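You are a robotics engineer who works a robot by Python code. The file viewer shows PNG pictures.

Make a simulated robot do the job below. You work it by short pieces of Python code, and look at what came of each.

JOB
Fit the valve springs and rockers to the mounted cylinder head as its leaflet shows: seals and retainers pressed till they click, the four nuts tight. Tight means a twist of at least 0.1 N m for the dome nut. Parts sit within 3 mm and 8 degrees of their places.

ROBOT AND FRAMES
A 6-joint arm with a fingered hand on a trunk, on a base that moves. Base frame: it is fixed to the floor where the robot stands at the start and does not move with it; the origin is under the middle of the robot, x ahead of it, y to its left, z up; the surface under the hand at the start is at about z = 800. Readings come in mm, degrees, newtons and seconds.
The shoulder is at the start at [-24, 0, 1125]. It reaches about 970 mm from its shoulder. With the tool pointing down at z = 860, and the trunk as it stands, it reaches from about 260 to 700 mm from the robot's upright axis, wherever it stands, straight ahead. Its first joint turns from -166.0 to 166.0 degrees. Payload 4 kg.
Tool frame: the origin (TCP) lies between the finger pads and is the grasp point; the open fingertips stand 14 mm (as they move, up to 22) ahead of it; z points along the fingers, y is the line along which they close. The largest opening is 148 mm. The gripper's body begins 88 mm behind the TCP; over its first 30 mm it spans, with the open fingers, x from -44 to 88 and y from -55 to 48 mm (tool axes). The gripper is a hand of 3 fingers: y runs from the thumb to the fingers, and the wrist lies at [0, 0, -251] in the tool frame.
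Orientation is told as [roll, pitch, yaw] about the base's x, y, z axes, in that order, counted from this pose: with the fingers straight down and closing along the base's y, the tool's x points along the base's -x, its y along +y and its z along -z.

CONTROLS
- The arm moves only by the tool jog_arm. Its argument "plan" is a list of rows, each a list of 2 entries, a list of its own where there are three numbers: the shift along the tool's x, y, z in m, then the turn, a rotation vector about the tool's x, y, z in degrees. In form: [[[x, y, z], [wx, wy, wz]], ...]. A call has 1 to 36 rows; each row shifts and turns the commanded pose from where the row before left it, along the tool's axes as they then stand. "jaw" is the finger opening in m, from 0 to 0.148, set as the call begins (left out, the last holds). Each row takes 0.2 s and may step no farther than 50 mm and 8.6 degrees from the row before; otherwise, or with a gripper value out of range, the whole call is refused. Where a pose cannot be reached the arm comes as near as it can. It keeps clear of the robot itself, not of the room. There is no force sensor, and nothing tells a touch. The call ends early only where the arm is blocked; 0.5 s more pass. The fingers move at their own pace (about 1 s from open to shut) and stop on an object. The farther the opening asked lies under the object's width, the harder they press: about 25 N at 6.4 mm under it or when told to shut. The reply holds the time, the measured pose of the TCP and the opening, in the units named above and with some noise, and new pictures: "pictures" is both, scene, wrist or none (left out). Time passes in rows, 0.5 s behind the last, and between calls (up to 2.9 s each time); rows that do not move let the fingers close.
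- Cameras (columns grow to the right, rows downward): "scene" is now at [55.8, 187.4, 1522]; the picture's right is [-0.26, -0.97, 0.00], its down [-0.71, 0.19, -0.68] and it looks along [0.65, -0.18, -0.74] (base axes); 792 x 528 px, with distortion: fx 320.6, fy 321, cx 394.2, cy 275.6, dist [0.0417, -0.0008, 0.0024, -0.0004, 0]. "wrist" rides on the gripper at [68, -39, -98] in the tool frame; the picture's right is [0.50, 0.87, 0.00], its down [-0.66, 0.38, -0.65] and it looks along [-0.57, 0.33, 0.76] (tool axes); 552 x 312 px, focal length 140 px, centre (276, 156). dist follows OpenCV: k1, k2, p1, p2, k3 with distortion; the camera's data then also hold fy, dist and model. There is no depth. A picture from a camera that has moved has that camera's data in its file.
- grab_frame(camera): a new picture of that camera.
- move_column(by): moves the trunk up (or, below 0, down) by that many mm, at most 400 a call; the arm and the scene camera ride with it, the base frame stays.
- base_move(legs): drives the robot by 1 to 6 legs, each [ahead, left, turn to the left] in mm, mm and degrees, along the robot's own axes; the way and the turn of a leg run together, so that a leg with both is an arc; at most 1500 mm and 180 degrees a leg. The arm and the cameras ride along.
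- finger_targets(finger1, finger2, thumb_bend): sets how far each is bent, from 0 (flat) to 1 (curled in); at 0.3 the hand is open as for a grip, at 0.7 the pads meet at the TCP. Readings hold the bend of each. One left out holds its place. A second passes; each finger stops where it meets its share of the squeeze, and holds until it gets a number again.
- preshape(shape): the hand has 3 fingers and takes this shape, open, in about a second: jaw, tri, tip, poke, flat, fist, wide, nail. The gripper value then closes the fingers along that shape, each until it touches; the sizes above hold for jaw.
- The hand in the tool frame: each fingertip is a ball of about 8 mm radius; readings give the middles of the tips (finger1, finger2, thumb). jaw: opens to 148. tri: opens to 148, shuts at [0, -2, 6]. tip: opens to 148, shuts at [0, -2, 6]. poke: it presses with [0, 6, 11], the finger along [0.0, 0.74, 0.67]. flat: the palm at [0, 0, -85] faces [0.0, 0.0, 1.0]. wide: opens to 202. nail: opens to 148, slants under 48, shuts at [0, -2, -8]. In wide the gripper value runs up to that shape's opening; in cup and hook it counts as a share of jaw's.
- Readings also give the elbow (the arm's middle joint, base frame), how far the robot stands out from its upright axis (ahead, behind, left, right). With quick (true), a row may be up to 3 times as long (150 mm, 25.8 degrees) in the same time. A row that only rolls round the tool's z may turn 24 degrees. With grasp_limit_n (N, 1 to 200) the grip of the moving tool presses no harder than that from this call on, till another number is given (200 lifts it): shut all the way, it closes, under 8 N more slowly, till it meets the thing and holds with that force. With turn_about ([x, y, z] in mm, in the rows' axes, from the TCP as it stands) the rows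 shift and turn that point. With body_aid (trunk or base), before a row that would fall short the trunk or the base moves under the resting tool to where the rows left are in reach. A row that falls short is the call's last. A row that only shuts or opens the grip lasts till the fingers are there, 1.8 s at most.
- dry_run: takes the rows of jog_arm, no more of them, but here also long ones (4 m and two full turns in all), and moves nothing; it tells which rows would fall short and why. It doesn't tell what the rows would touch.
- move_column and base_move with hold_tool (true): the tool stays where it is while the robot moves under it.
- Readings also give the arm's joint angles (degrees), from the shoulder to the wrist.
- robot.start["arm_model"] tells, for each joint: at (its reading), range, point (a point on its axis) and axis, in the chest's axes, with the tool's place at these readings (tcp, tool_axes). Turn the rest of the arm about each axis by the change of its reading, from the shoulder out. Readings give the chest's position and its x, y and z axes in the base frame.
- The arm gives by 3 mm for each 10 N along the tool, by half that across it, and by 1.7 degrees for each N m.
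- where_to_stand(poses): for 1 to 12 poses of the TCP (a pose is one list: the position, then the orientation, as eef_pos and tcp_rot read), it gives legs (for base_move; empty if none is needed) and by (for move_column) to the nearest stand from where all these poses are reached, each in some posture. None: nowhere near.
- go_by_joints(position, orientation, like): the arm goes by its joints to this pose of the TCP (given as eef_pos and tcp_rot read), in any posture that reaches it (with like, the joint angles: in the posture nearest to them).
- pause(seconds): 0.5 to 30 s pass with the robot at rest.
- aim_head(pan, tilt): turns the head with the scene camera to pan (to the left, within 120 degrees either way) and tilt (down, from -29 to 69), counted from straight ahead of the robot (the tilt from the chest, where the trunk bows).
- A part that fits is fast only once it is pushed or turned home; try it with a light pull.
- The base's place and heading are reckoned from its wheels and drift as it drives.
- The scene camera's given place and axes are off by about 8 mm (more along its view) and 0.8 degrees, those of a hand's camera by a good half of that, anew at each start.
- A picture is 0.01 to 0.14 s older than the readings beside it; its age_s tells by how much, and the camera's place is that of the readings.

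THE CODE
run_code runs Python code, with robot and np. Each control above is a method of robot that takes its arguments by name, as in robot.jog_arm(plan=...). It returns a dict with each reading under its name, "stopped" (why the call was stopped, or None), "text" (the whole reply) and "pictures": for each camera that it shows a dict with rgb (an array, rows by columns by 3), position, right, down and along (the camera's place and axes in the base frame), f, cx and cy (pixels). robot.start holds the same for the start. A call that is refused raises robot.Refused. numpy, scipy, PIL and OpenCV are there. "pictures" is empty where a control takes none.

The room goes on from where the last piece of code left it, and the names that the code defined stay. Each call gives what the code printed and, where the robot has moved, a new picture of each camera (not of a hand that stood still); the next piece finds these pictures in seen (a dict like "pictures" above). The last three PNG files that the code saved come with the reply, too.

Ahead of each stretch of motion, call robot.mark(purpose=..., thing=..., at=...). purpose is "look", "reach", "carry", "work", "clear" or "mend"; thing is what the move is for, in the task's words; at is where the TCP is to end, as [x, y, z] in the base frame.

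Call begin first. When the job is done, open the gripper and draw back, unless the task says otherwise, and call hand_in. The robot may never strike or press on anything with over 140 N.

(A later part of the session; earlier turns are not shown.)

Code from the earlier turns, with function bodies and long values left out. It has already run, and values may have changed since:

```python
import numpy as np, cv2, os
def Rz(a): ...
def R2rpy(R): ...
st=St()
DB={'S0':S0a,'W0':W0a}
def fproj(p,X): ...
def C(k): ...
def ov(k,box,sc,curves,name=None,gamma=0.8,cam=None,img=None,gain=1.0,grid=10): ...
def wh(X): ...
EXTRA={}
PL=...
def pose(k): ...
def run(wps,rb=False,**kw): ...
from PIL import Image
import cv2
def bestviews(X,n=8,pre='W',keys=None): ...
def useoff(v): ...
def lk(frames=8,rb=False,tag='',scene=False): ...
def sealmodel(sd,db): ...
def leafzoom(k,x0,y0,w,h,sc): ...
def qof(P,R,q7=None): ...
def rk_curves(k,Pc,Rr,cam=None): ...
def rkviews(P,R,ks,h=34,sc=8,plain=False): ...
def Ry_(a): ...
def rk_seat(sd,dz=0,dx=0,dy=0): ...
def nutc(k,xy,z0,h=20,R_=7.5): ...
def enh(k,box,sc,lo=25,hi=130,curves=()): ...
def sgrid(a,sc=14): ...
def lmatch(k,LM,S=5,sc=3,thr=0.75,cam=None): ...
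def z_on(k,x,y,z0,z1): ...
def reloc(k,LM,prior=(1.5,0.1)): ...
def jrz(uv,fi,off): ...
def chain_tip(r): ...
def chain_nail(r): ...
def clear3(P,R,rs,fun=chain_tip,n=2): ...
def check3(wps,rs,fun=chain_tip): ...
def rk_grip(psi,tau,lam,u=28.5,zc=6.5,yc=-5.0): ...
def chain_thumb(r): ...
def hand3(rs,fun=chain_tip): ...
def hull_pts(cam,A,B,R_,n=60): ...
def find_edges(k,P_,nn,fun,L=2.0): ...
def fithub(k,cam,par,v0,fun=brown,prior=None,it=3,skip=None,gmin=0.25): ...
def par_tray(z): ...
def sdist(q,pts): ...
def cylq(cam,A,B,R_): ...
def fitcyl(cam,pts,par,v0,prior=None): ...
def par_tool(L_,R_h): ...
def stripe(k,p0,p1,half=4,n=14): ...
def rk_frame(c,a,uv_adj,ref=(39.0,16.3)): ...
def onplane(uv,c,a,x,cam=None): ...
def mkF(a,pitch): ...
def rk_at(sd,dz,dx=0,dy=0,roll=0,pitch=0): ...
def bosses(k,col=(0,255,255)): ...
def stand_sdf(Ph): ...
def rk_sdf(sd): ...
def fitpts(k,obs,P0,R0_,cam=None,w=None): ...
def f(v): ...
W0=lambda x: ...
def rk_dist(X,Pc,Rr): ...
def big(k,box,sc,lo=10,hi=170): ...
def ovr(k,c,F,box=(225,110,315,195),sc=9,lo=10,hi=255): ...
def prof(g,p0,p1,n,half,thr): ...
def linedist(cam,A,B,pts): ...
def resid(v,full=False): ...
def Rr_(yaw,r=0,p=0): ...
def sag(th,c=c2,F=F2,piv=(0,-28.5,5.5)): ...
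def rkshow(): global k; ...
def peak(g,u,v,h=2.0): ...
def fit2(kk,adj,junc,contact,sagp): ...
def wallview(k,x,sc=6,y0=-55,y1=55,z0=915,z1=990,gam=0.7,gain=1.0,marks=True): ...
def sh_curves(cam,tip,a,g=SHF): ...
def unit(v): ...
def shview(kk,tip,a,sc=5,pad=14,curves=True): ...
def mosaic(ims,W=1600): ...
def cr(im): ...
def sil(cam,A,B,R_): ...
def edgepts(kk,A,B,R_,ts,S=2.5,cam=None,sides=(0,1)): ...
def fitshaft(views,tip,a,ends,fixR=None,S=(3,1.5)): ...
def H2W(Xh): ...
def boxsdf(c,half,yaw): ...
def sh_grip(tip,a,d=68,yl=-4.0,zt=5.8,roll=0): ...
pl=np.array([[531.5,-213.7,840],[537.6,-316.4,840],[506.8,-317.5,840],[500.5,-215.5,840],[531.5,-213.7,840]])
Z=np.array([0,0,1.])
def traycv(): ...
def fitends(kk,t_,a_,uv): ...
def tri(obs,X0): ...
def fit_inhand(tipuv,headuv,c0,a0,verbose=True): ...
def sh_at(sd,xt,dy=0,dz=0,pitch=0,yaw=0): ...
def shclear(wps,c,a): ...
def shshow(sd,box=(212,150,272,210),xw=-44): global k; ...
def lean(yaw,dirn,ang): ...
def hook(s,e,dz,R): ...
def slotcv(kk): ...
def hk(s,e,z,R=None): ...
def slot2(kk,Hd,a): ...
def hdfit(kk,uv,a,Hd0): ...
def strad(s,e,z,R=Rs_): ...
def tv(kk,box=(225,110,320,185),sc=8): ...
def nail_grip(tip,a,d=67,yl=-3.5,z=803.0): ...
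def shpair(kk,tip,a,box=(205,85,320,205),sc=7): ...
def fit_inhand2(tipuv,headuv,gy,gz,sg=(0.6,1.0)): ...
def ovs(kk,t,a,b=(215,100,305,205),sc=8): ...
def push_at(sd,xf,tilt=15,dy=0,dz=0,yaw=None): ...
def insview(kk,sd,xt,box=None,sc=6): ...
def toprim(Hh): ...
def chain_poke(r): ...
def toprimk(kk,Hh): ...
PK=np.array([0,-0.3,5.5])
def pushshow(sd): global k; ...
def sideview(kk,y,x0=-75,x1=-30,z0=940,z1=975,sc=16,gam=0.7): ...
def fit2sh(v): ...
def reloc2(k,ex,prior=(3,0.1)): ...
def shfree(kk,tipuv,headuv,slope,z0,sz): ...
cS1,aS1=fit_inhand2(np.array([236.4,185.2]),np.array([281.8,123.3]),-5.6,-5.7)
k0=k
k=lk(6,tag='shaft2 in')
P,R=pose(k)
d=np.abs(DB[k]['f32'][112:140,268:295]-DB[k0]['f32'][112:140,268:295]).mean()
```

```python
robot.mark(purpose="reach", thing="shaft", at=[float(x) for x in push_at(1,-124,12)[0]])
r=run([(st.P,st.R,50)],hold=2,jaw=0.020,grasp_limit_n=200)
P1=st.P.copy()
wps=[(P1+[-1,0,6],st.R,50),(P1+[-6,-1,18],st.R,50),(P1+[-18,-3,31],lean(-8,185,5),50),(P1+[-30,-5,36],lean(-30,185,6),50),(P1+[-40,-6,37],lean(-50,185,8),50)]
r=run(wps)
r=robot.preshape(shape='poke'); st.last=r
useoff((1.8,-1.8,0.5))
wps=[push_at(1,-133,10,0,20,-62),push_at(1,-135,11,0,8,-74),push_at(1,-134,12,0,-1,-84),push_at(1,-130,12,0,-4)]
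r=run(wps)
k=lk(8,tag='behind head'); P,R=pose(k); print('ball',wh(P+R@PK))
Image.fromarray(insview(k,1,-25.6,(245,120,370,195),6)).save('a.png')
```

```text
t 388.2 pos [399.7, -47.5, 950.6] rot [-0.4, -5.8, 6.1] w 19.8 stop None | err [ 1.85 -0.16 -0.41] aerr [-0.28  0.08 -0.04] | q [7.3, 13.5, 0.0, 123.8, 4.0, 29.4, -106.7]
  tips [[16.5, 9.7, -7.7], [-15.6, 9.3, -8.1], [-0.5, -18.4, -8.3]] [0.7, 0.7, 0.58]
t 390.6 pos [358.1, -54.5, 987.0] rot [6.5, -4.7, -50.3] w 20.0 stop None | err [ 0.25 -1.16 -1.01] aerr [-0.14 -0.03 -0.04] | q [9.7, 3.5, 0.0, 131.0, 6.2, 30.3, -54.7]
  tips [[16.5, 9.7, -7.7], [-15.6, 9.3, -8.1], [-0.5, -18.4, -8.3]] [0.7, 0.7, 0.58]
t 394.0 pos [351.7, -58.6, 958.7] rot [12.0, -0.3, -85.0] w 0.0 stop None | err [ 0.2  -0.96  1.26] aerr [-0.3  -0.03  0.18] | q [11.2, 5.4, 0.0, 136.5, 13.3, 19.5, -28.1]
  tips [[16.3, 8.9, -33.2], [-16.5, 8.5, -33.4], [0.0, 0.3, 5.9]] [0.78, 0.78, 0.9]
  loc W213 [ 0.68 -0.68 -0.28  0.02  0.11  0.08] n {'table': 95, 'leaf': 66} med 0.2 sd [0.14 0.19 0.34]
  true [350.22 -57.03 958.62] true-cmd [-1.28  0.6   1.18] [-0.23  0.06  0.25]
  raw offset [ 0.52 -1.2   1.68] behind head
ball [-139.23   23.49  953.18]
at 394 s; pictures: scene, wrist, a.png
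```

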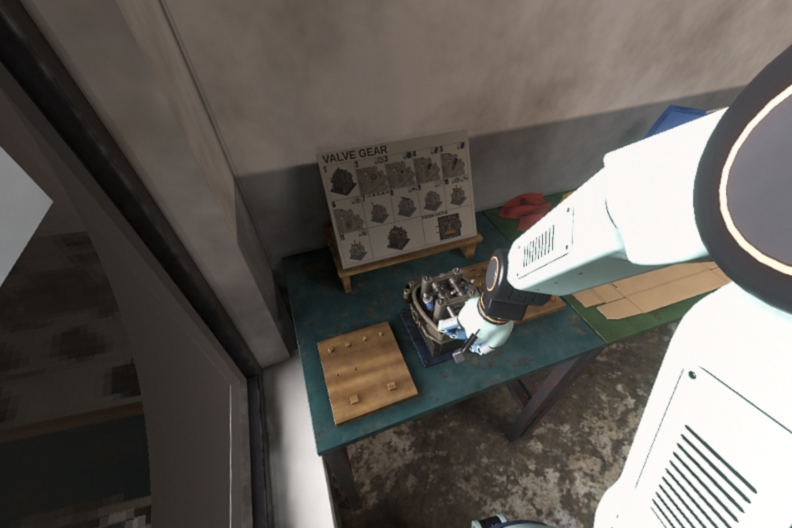

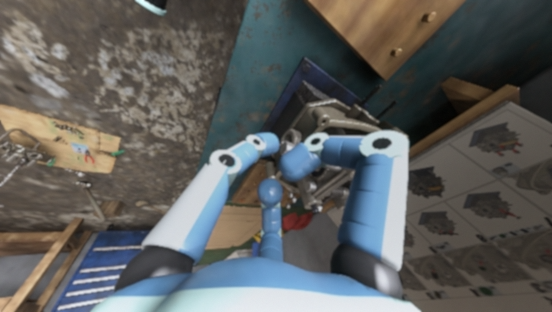

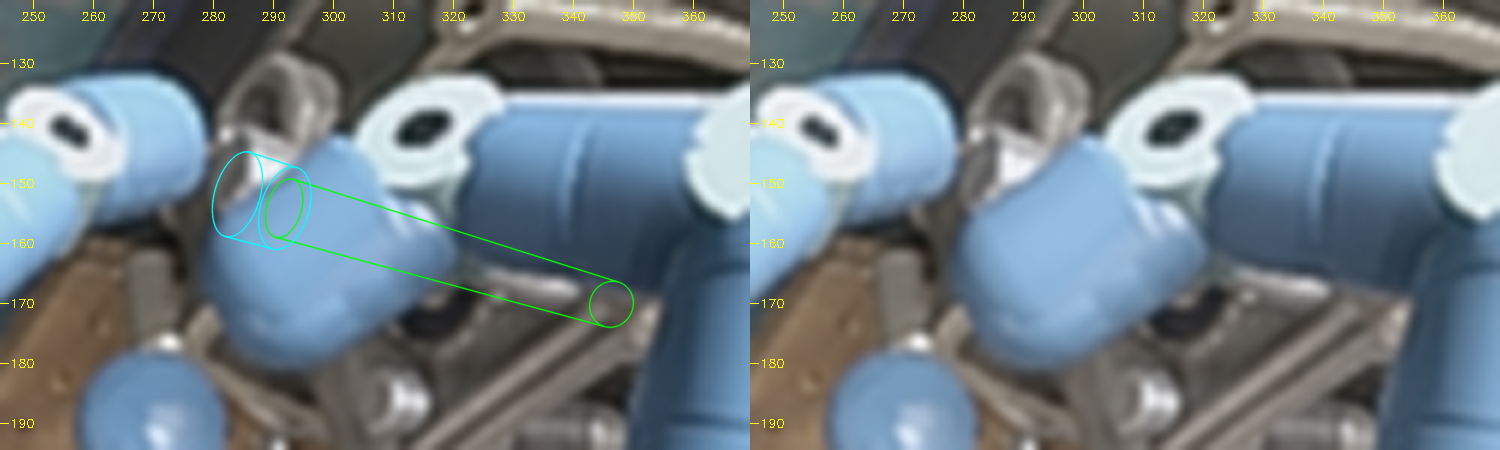

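```python
useoff((1.0,-1.6,1.5))
robot.mark(purpose="work", thing="shaft", at=[float(x) for x in push_at(1,-53.5,12)[0]])
r=run([push_at(1,-125,12,1.0,-3.5),push_at(1,-119,12,0.9,-3),push_at(1,-113,12,0.7,-2),push_at(1,-107,12,0.4,-1.3),push_at(1,-101,12,0.2,-0.8)])
pushshow(1)
```

```text
t 395.5 pos [381.2, -58.3, 961.5] rot [11.9, -0.4, -84.8] w 0.0 stop None | err [ 0.82 -3.3   0.86] aerr [-0.41  0.06  0.38] | q [10.2, 8.4, 0.0, 131.2, 11.2, 21.6, -25.1]
  tips [[16.3, 8.9, -33.2], [-16.5, 8.5, -33.4], [0.0, 0.3, 5.9]] [0.78, 0.78, 0.9]
  loc W214 [ 0.31 -1.02  0.19  0.05  0.11  0.1 ] n {'rim': 1, 'table': 82, 'leaf': 57} med 0.14 sd [0.14 0.19 0.27]
  true [380.32 -56.57 960.94] true-cmd [-0.06 -1.57  0.3 ] [-0.33  0.11  0.3 ]
  raw offset [ 0.94 -3.17  1.8 ] push
ball [-109.2    21.41  955.5 ] thumb [0.  0.3 5.9] -> face at -101.70297409404887 cmd [-109.    23.   955.2]
at 395 s; pictures: scene, wrist, a.png, c.png
```

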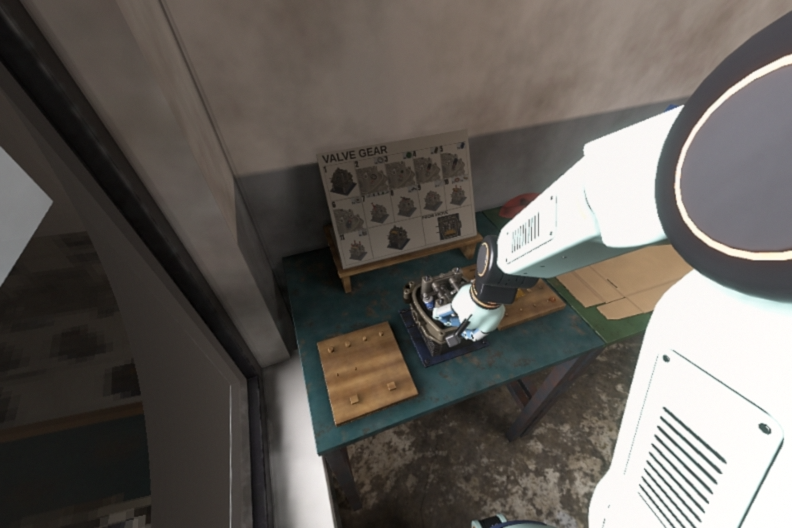

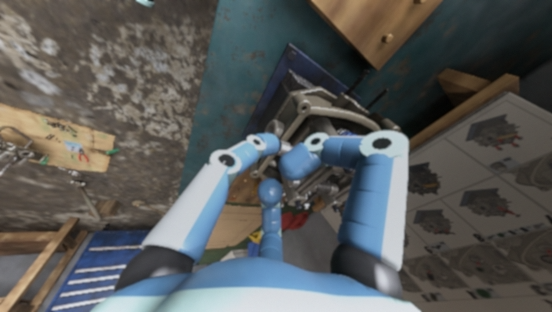

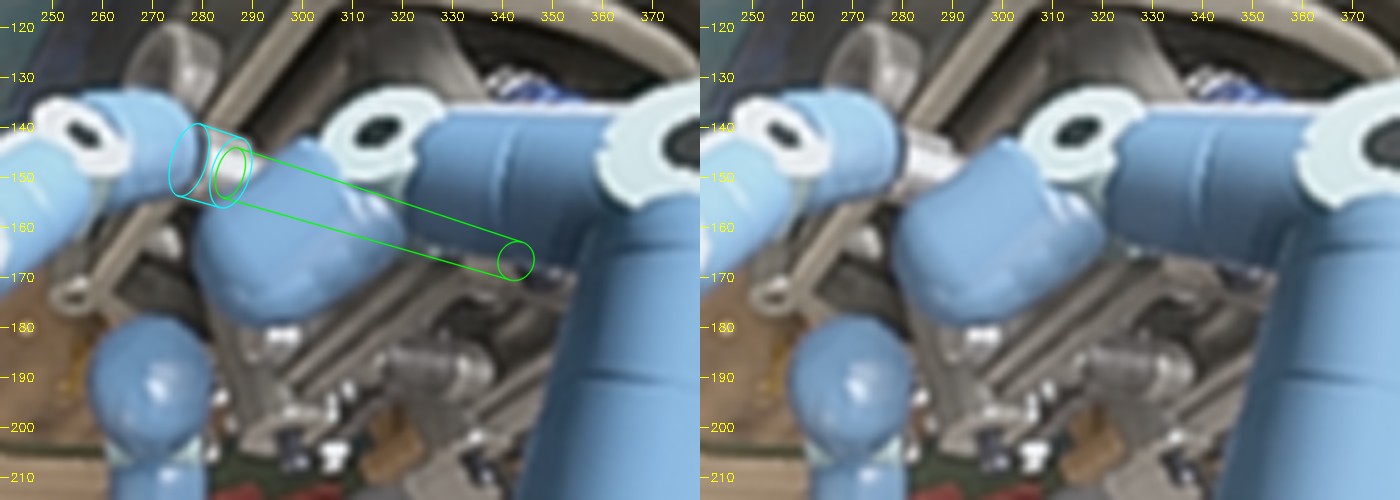

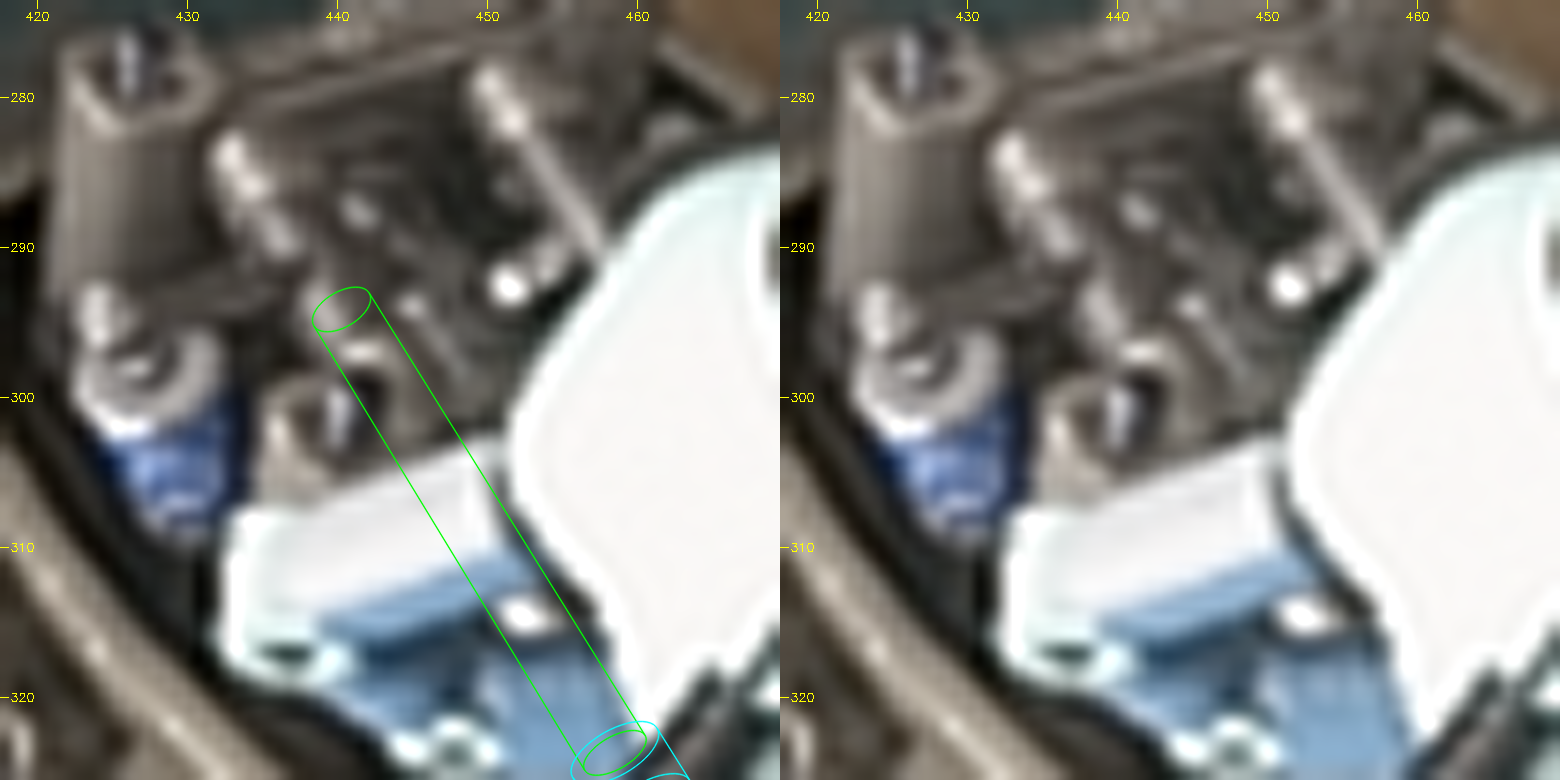

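```python
useoff((1.0,-2.6,1.8))
r=run([push_at(1,-95,12,0.2,-0.5),push_at(1,-89,12,0.2,-0.3),push_at(1,-83,12,0.2,-0.2),push_at(1,-77,12,0.2,-0.2),push_at(1,-70,12,0.2,-0.1)])
pushshow(1)
```

```text
t 397.0 pos [414.4, -53.9, 961.4] rot [11.9, -0.4, -84.8] w 0.0 stop None | err [ 3.13 -1.51  0.06] aerr [-0.41  0.06  0.38] | q [8.5, 11.8, 0.0, 125.3, 8.8, 23.9, -21.1]
  tips [[16.3, 8.9, -33.2], [-16.5, 8.5, -33.4], [0.0, 0.3, 5.9]] [0.78, 0.78, 0.9]
  loc W215 [0.3  0.22 0.77 0.04 0.11 0.06] n {'rim': 1, 'table': 87, 'leaf': 52} med 0.16 sd [0.15 0.18 0.21]
  true [413.48 -51.39 961.54] true-cmd [2.21 1.   0.19] [-0.32  0.09  0.32]
  raw offset [ 3.21 -1.6   1.99] push
ball [-75.73  23.78 956.09] thumb [0.  0.3 5.9] -> face at -68.2258734023355 cmd [-78.   23.  955.9]
at 397 s; pictures: scene, wrist, a.png, c.png
```

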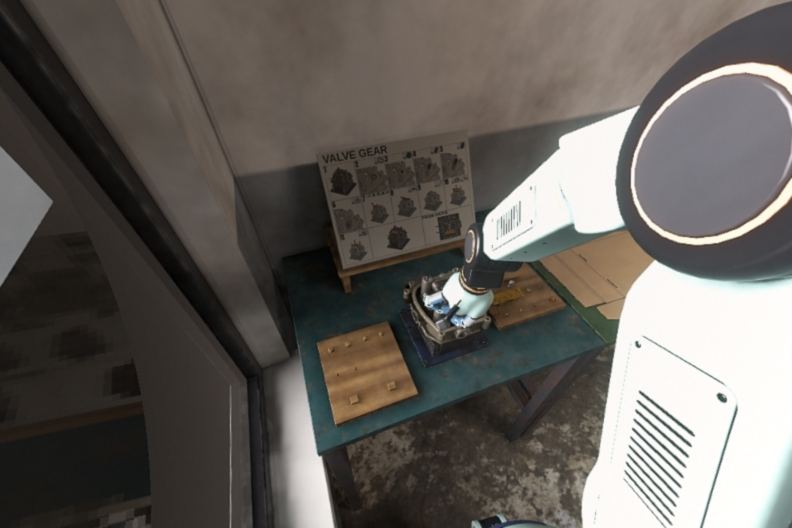

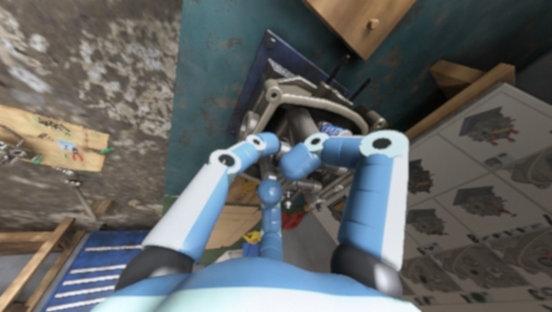

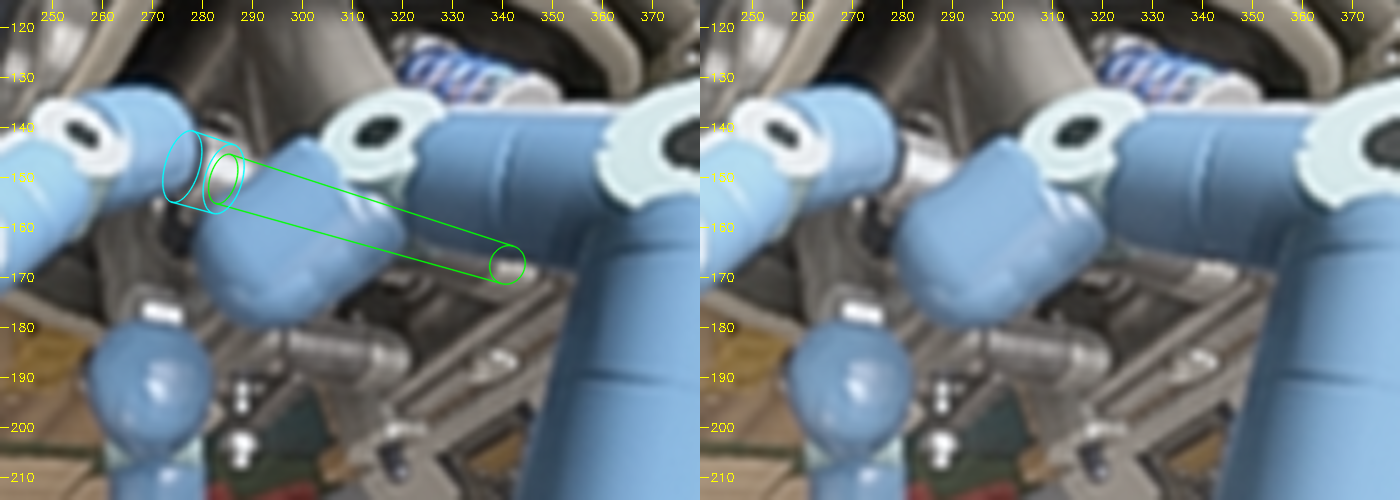

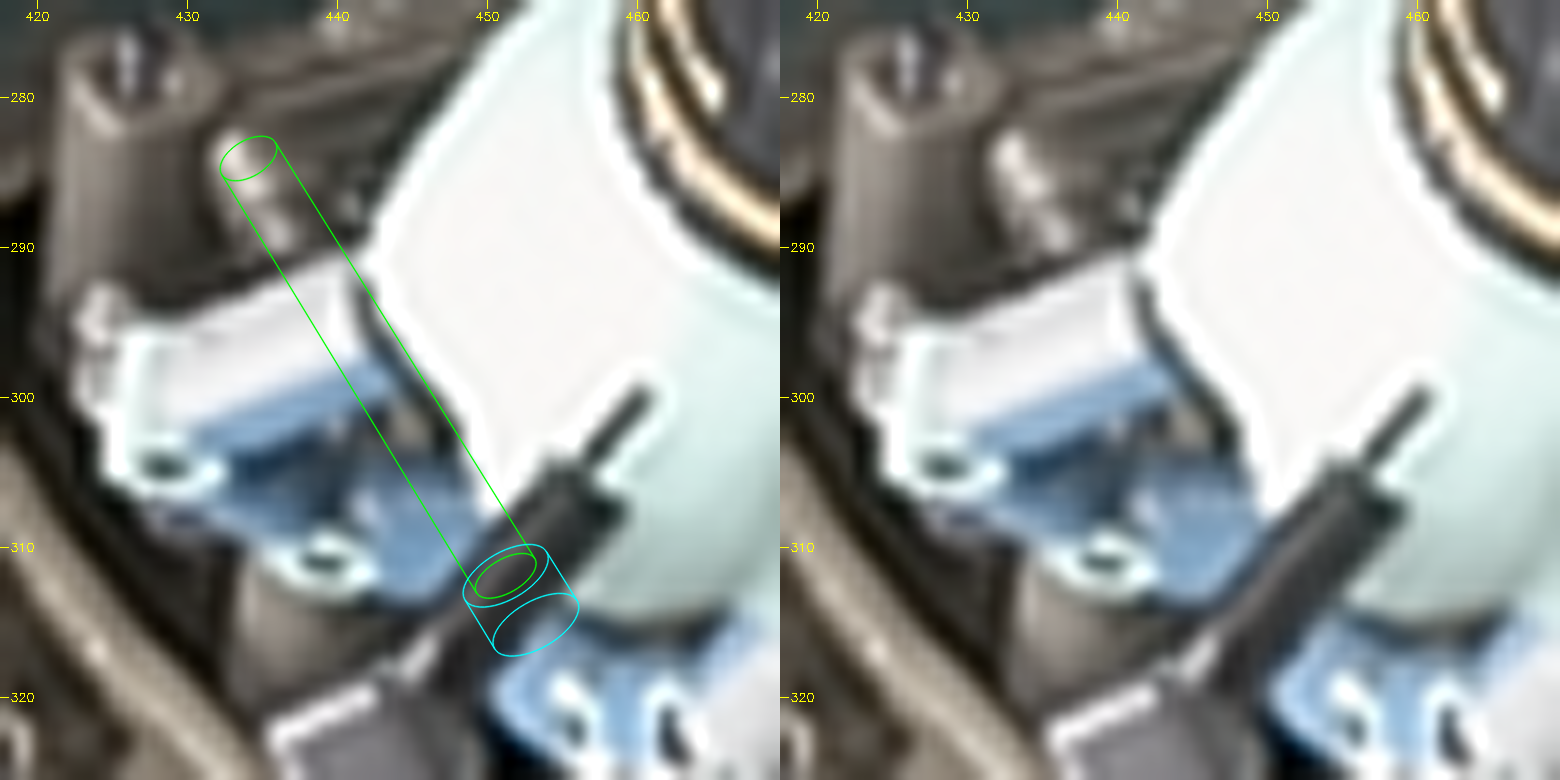

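```python
useoff((2.6,-1.8,2.0))
r=run([push_at(1,-63,12,0.2,0),push_at(1,-57,12,0.2,0),push_at(1,-53,12,0.2,0),push_at(1,-50.5,12,0.2,0)])
pushshow(1)
Image.fromarray(np.hstack([sideview('W202',-22.8),sideview(k,22.8)])).save('c.png')
```

```text
t 398.4 pos [429.8, -52.9, 962.1] rot [12.1, -0.3, -84.9] w 0.0 stop None | err [-0.9  -2.15  0.66] aerr [-0.29 -0.13  0.28] | q [8.2, 13.5, 0.0, 122.3, 8.2, 25.2, -20.2]
  tips [[16.3, 8.9, -33.2], [-16.5, 8.5, -33.4], [0.2, -1.8, 7.9]] [0.78, 0.78, 0.88]
  loc W216 [-0.79 -0.92 -1.49  0.02  0.14  0.1 ] n {'rim': 2, 'table': 81, 'leaf': 52} med 0.15 sd [0.14 0.17 0.18]
  true [429.   -51.41 962.29] true-cmd [-1.7  -0.66  0.85] [-0.3   0.14  0.32]
  raw offset [ 0.9  -2.46  2.85] push
ball [-60.27  22.46 956.85] thumb [ 0.2 -1.8  7.9] -> face at -52.76953893508116 cmd [-58.5  23.  956. ]
at 398 s; pictures: scene, wrist, a.png, c.png
```

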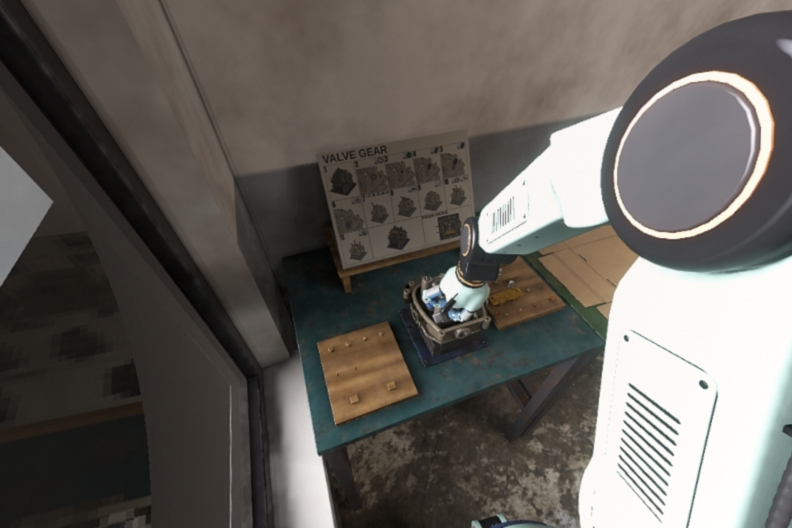

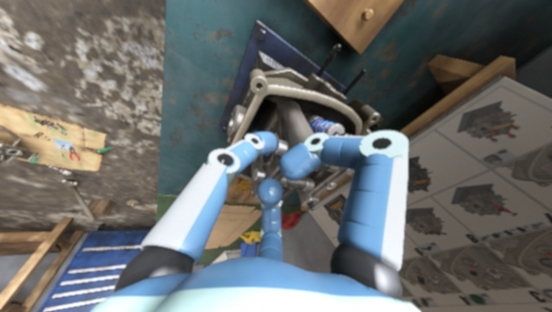

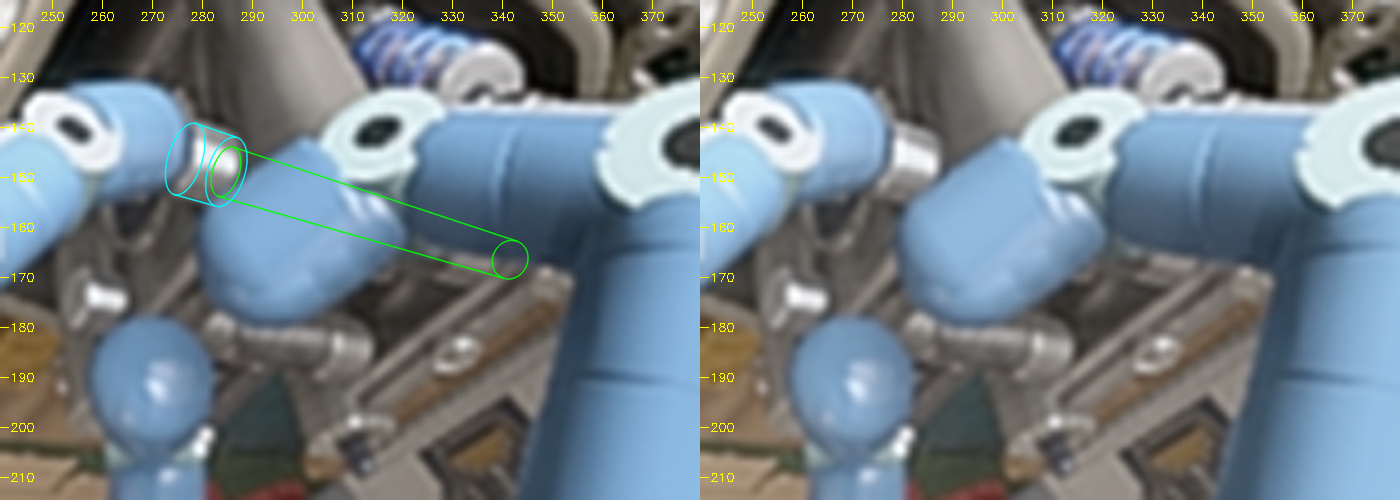

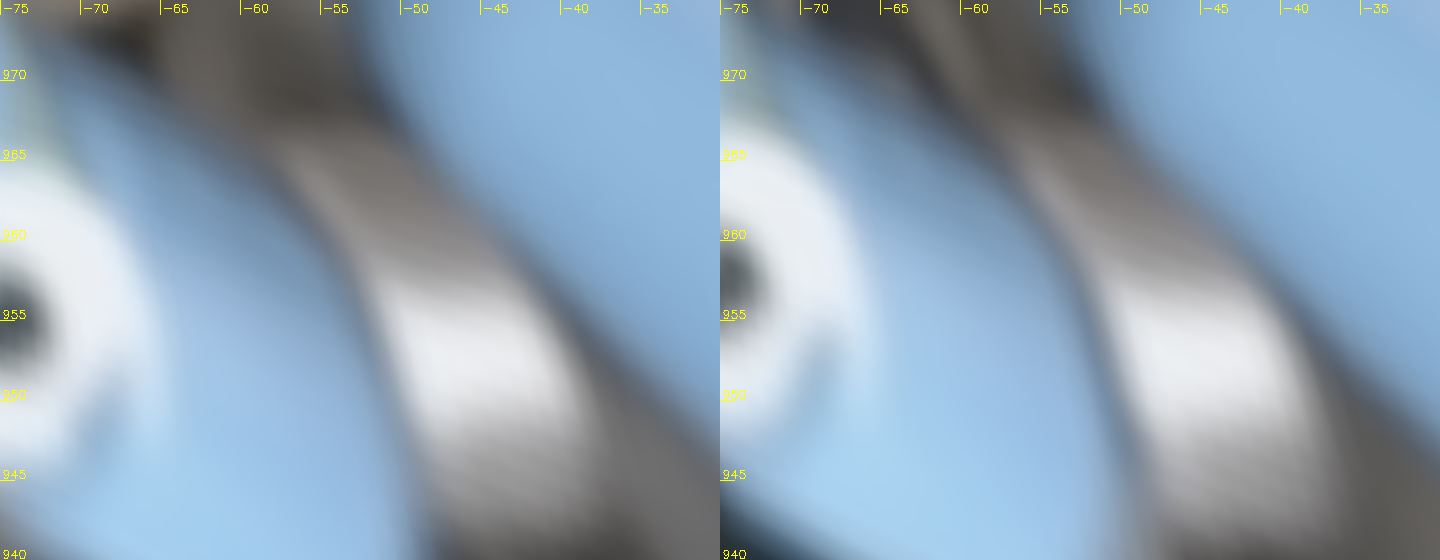

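```python
def plview(kk,sc=6,pad=18,cv=None):
    c=C(kk); uv=fproj(c,np.vstack([pl,pl-[0,0,19]])); lo=np.maximum(uv.min(0)-pad,0).astype(int); hi=np.minimum(uv.max(0)+pad,[552,312]).astype(int)
    return ov(kk,(lo[0],lo[1],hi[0],hi[1]),sc,cv or [],gamma=0.6)
Image.fromarray(mosaic([plview(kk) for kk in ('W188','W189','W191','W192')])).save('a.png')
Image.fromarray(mosaic([plview(kk) for kk in ('W178','W146','W168','W185')])).save('b.png')
```

```text
at 398 s; pictures: b.png
```

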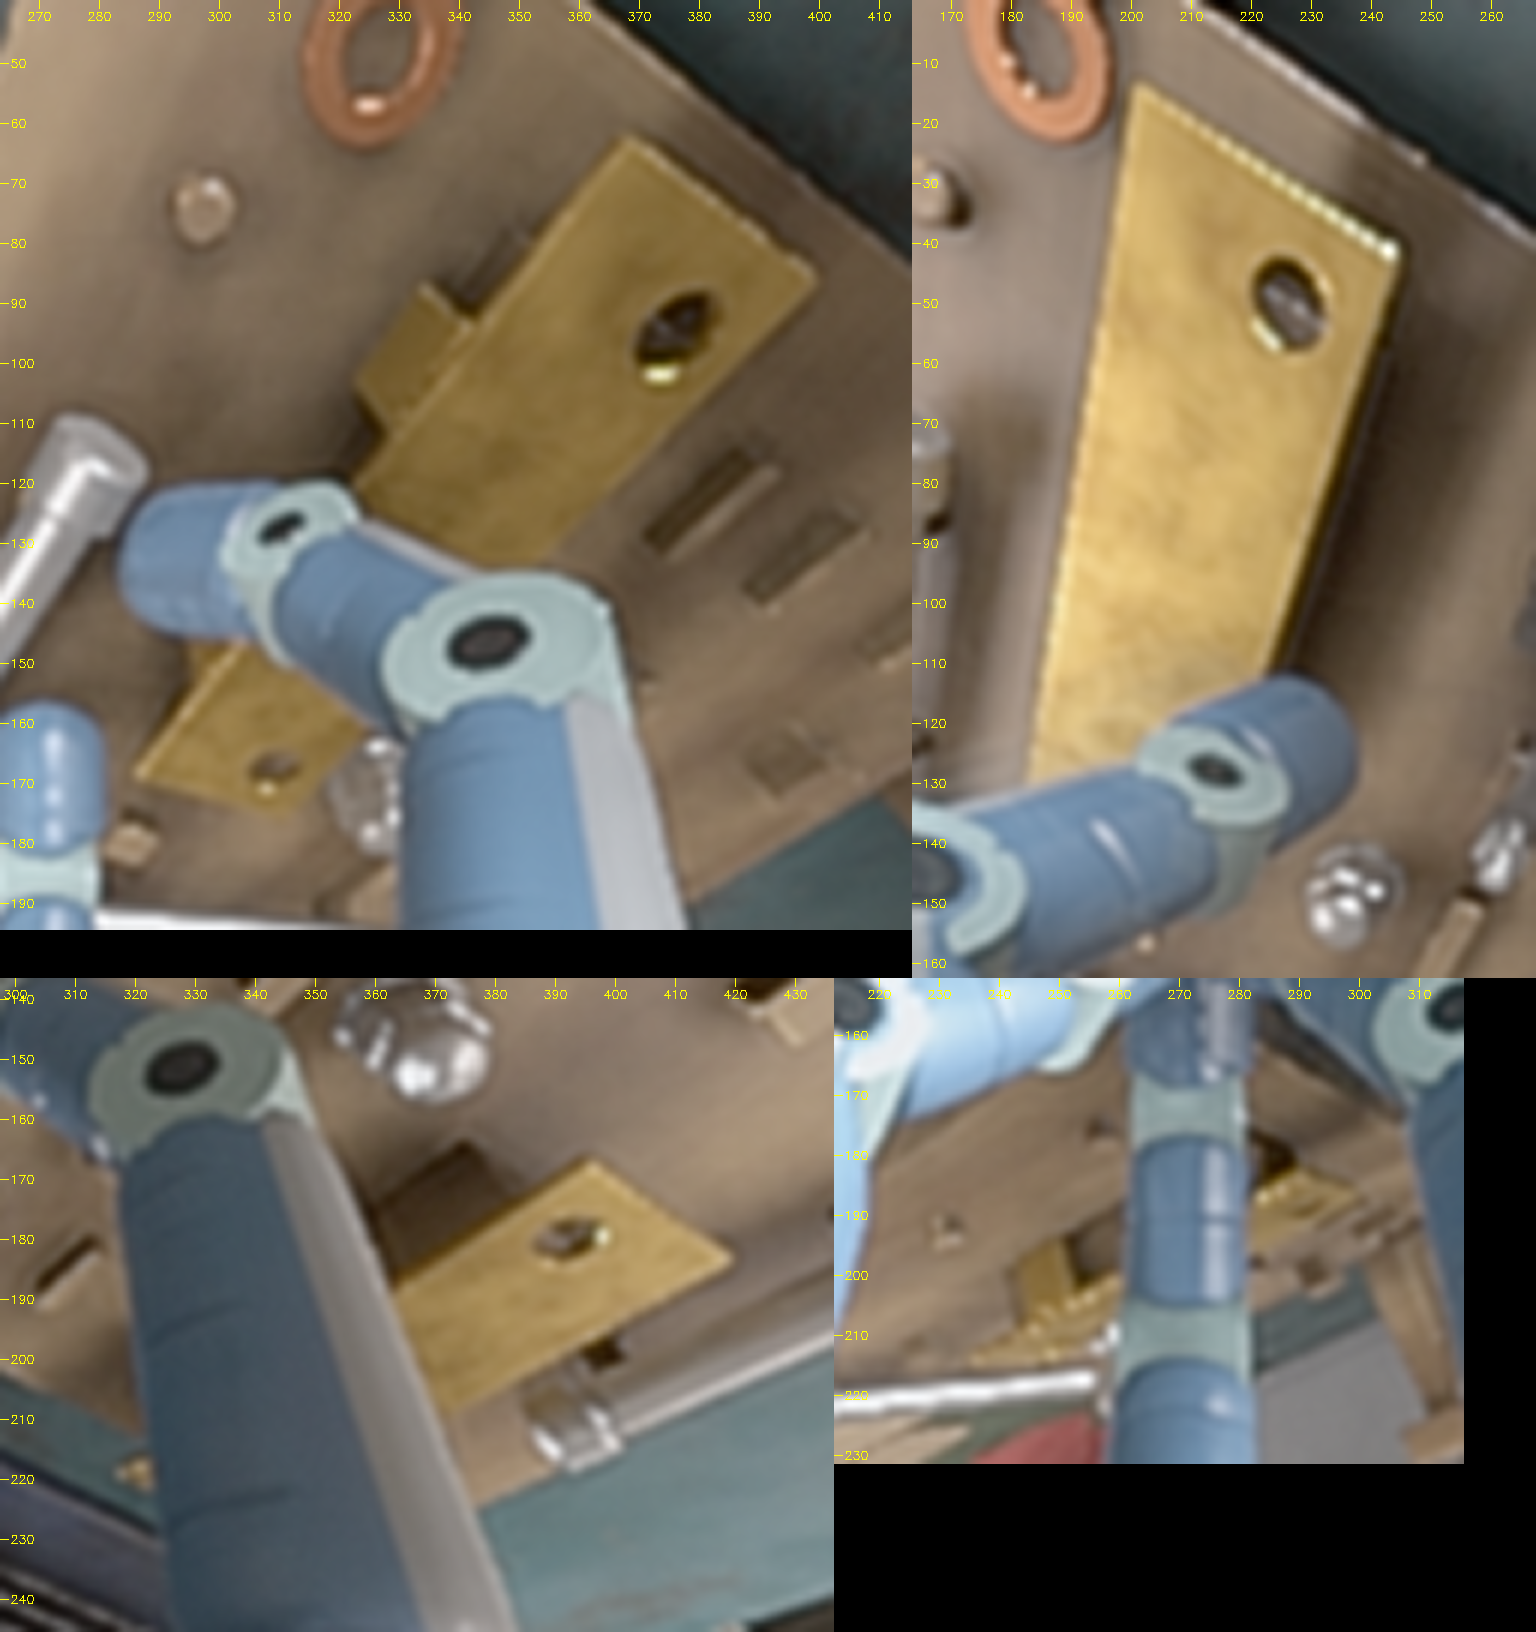

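```python
ims=[plview(kk,6,14) for kk in ('W188','W189','W191','W192')]; print([i.shape for i in ims])
Image.fromarray(mosaic(ims)[:1500,:1600]).save('a.png')
def vplane(kk,o,u,w=130,z0=815,z1=850,sc=8,gam=0.6):
    ss=np.arange(-w/2,w/2,1/sc); zs=np.arange(z1,z0,-1/sc); S_,Z_=np.meshgrid(ss,zs); X=np.array(o)[None,None,:]*[1,1,0]+S_[...,None]*np.array(u)+Z_[...,None]*Z
    uv=fproj(C(kk),X.reshape(-1,3)).astype(np.float32).reshape(*S_.shape,2)
    im=cv2.remap(DB[kk]['f32'].astype(np.float32),uv[...,0],uv[...,1],cv2.INTER_CUBIC); im=(np.clip(im/255,0,1)**gam*255).astype(np.uint8).copy()
    for x in range(-60,61,10): cv2.line(im,(int((x+w/2)*sc),0),(int((x+w/2)*sc),10),(0,255,255)); cv2.putText(im,str(x),(int((x+w/2)*sc)+2,12),0,0.4,(0,255,255))
    for z in range(820,z1,5): cv2.line(im,(0,int((z1-z)*sc)),(10,int((z1-z)*sc)),(0,255,255)); cv2.putText(im,str(z),(12,int((z1-z)*sc)+4),0,0.4,(0,255,255))
    return im
ur=Rz(3.7)@np.array([0,-1.,0])
Image.fromarray(np.vstack([vplane(kk,[503.6,-266.5,0],ur) for kk in ('W188','W189','W191')]+[vplane(kk,[534.5,-265,0],ur) for kk in ('W146','W168')])).save('b.png')
```

```text
[(750, 1218, 3), (768, 1212, 3), (666, 1008, 3), (432, 594, 3)]
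at 398 s; pictures: a.png, b.png
```

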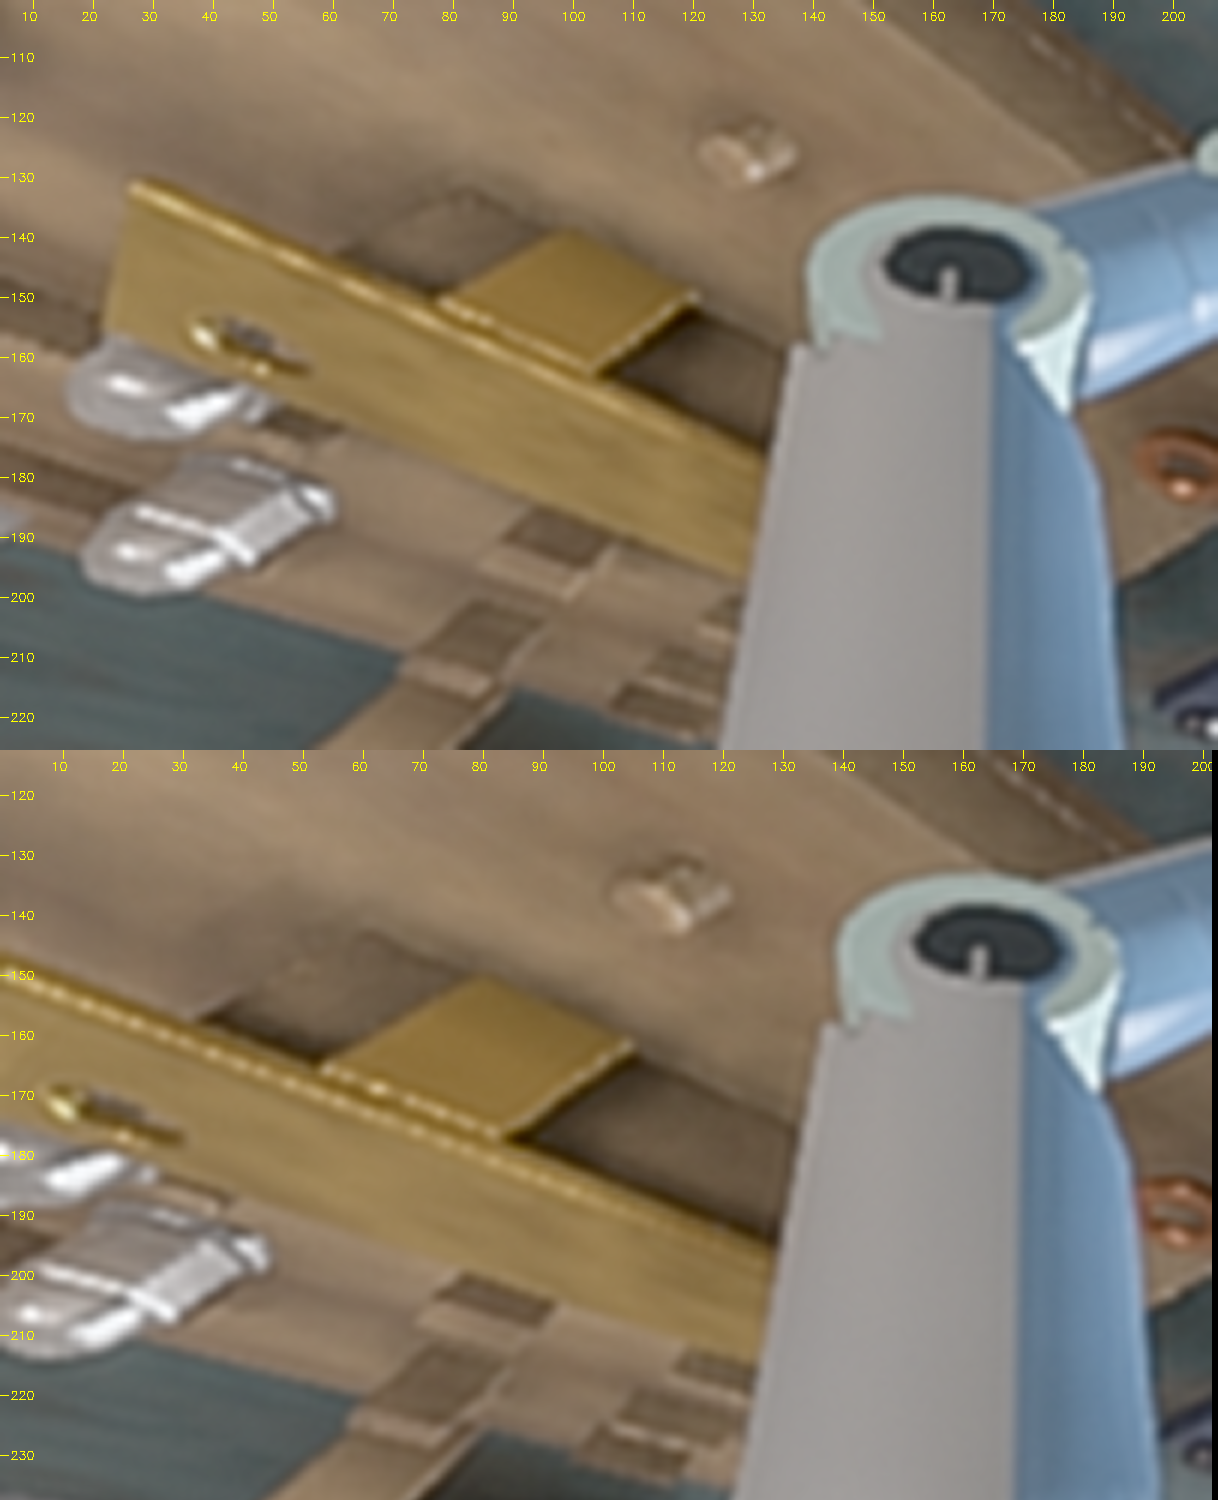

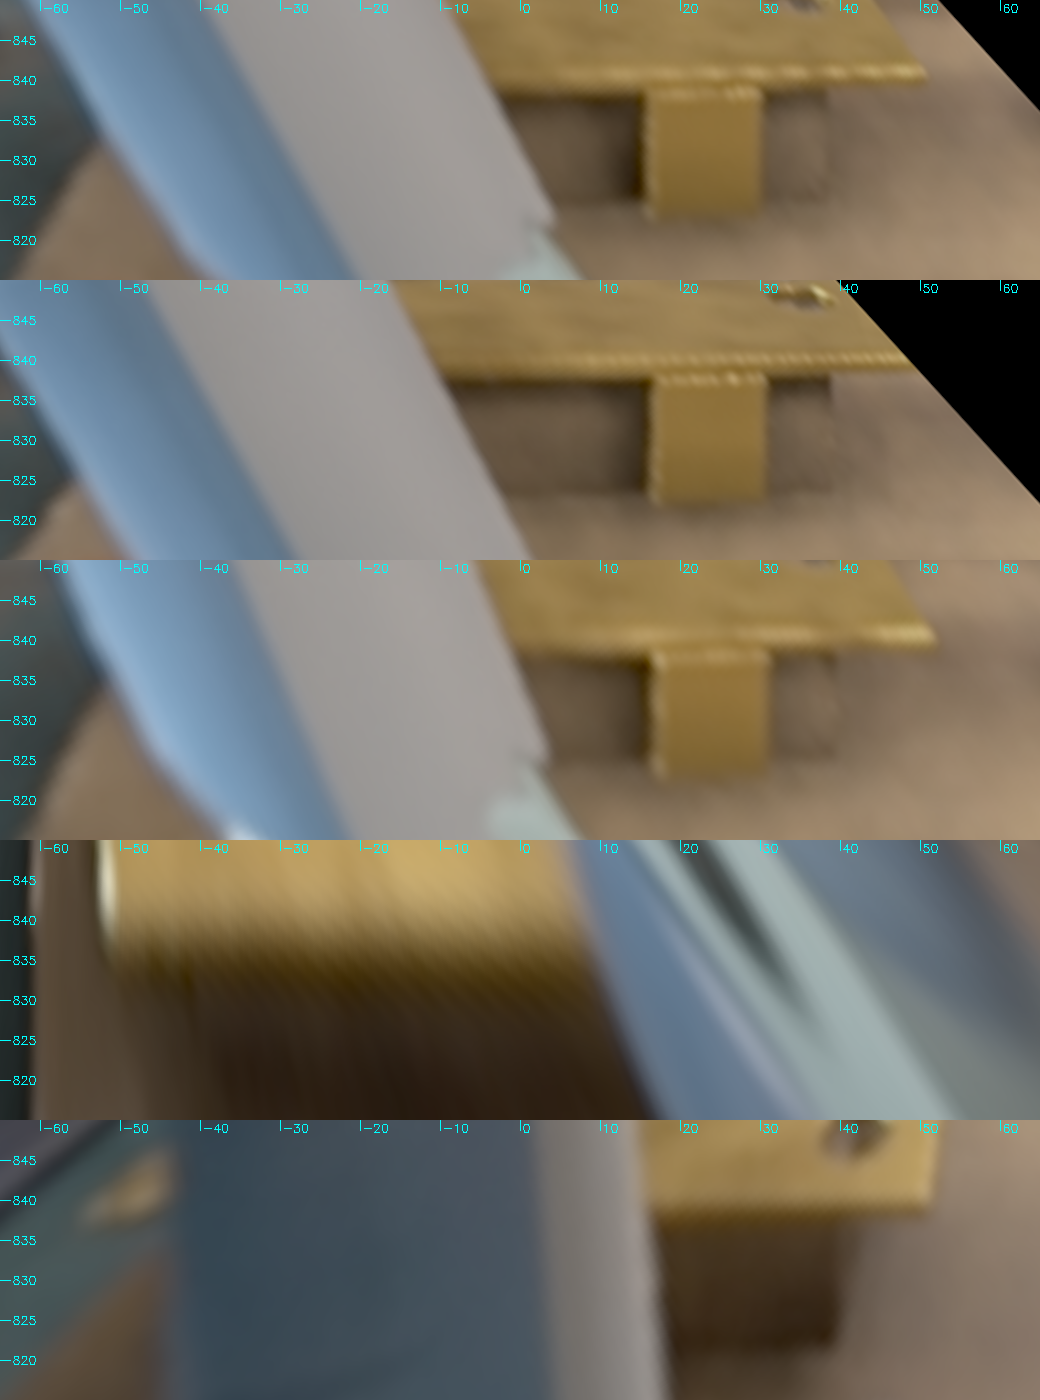

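```python
import inspect
print(EXTRA.keys())
print(st.P,R2rpy(st.R),st.off,st.Pt)
```

```text
dict_keys(['R', 'rimL', 'blocks', 'parts', 'Lv', 'rtray', 'stand', 'rkR', 'rkL', 'plate', 'traybox', 'base', 'cboss', 'blkA', 'blkB'])
[430.7  -50.75 961.44] [ 12.    -0.   -85.18] [ 2.6 -1.8  2. ] [429.   -51.41 962.29]
at 398 s; pictures: none, as the robot has not moved
```

```python
print(PL['leaf'])
lc=PL['leaf']['O']+PL['leaf']['ex']*100+PL['leaf']['ey']*70
print(bestviews(lc,10),bestviews(lc,5,'S'))
Image.fromarray(cv2.resize(np.clip(DB['S216']['f32'],0,255).astype(np.uint8),None,fx=2,fy=2,interpolation=cv2.INTER_CUBIC)).save('a.png')
Image.fromarray(cv2.resize(np.clip(DB['W216']['f32'],0,255).astype(np.uint8),None,fx=2.5,fy=2.5,interpolation=cv2.INTER_CUBIC)).save('b.png')
```

```text
{'O': array([ 833.71,  165.94, 1154.73]), 'ex': array([ 0.08, -1.  ,  0.  ]), 'ey': array([-0.5 , -0.04, -0.87]), 'w': np.float64(422.4519382879965), 'h': np.float64(296.1829398442044), 'sc': 1.5, 'half': 18, 's1': 1.5, 's2': 8, 'stride': 20, 'img': array([[ 0.04,  0.04,  0.04, ...,  0.05,  0.05,  0.05],
       [ 0.04,  0.04,  0.04, ...,  0.05,  0.05,  0.05],
       [ 0.04,  0.04,  0.04, ...,  0.05,  0.05,  0.05],
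       ...,
       [-0.17, -0.17, -0.17, ..., -0.13, -0.13, -0.13],
       [-0.2 , -0.2 , -0.2 , ..., -0.12, -0.12, -0.12],
       [-0.21, -0.21, -0.21, ..., -0.12, -0.12, -0.12]], shape=(444, 633), dtype=float32), 'ok': array([[ True,  True,  True, ...,  True,  True,  True],
       [ True,  True,  True, ...,  True,  True,  True],
       [ True,  True,  True, ...,  True,  True,  True],
       ...,
       [ True,  True,  True, ...,  True,  True,  True],
       [ True,  True,  True, ...,  True,  True,  True],
       [ True,  True,  True, ...,  True,  True,  True]], shape=(444, 633))}
[(178, 'W12', 533, 298), (179, 'W21', 539, 296), (180, 'W23', 537, 294), (181, 'W20', 537, 292), (181, 'W51', 535, 290), (181, 'W57', 536, 291), (182, 'W77', 535, 289), (182, 'W81', 535, 289), (185, 'W27', 528, 289), (185, 'W76', 531, 285)] [(839, 'S1', 361, 178), (839, 'S14', 361, 178), (839, 'S150', 361, 178), (839, 'S169', 361, 178), (839, 'S177', 361, 178)]
at 398 s; pictures: a.png, b.png
```

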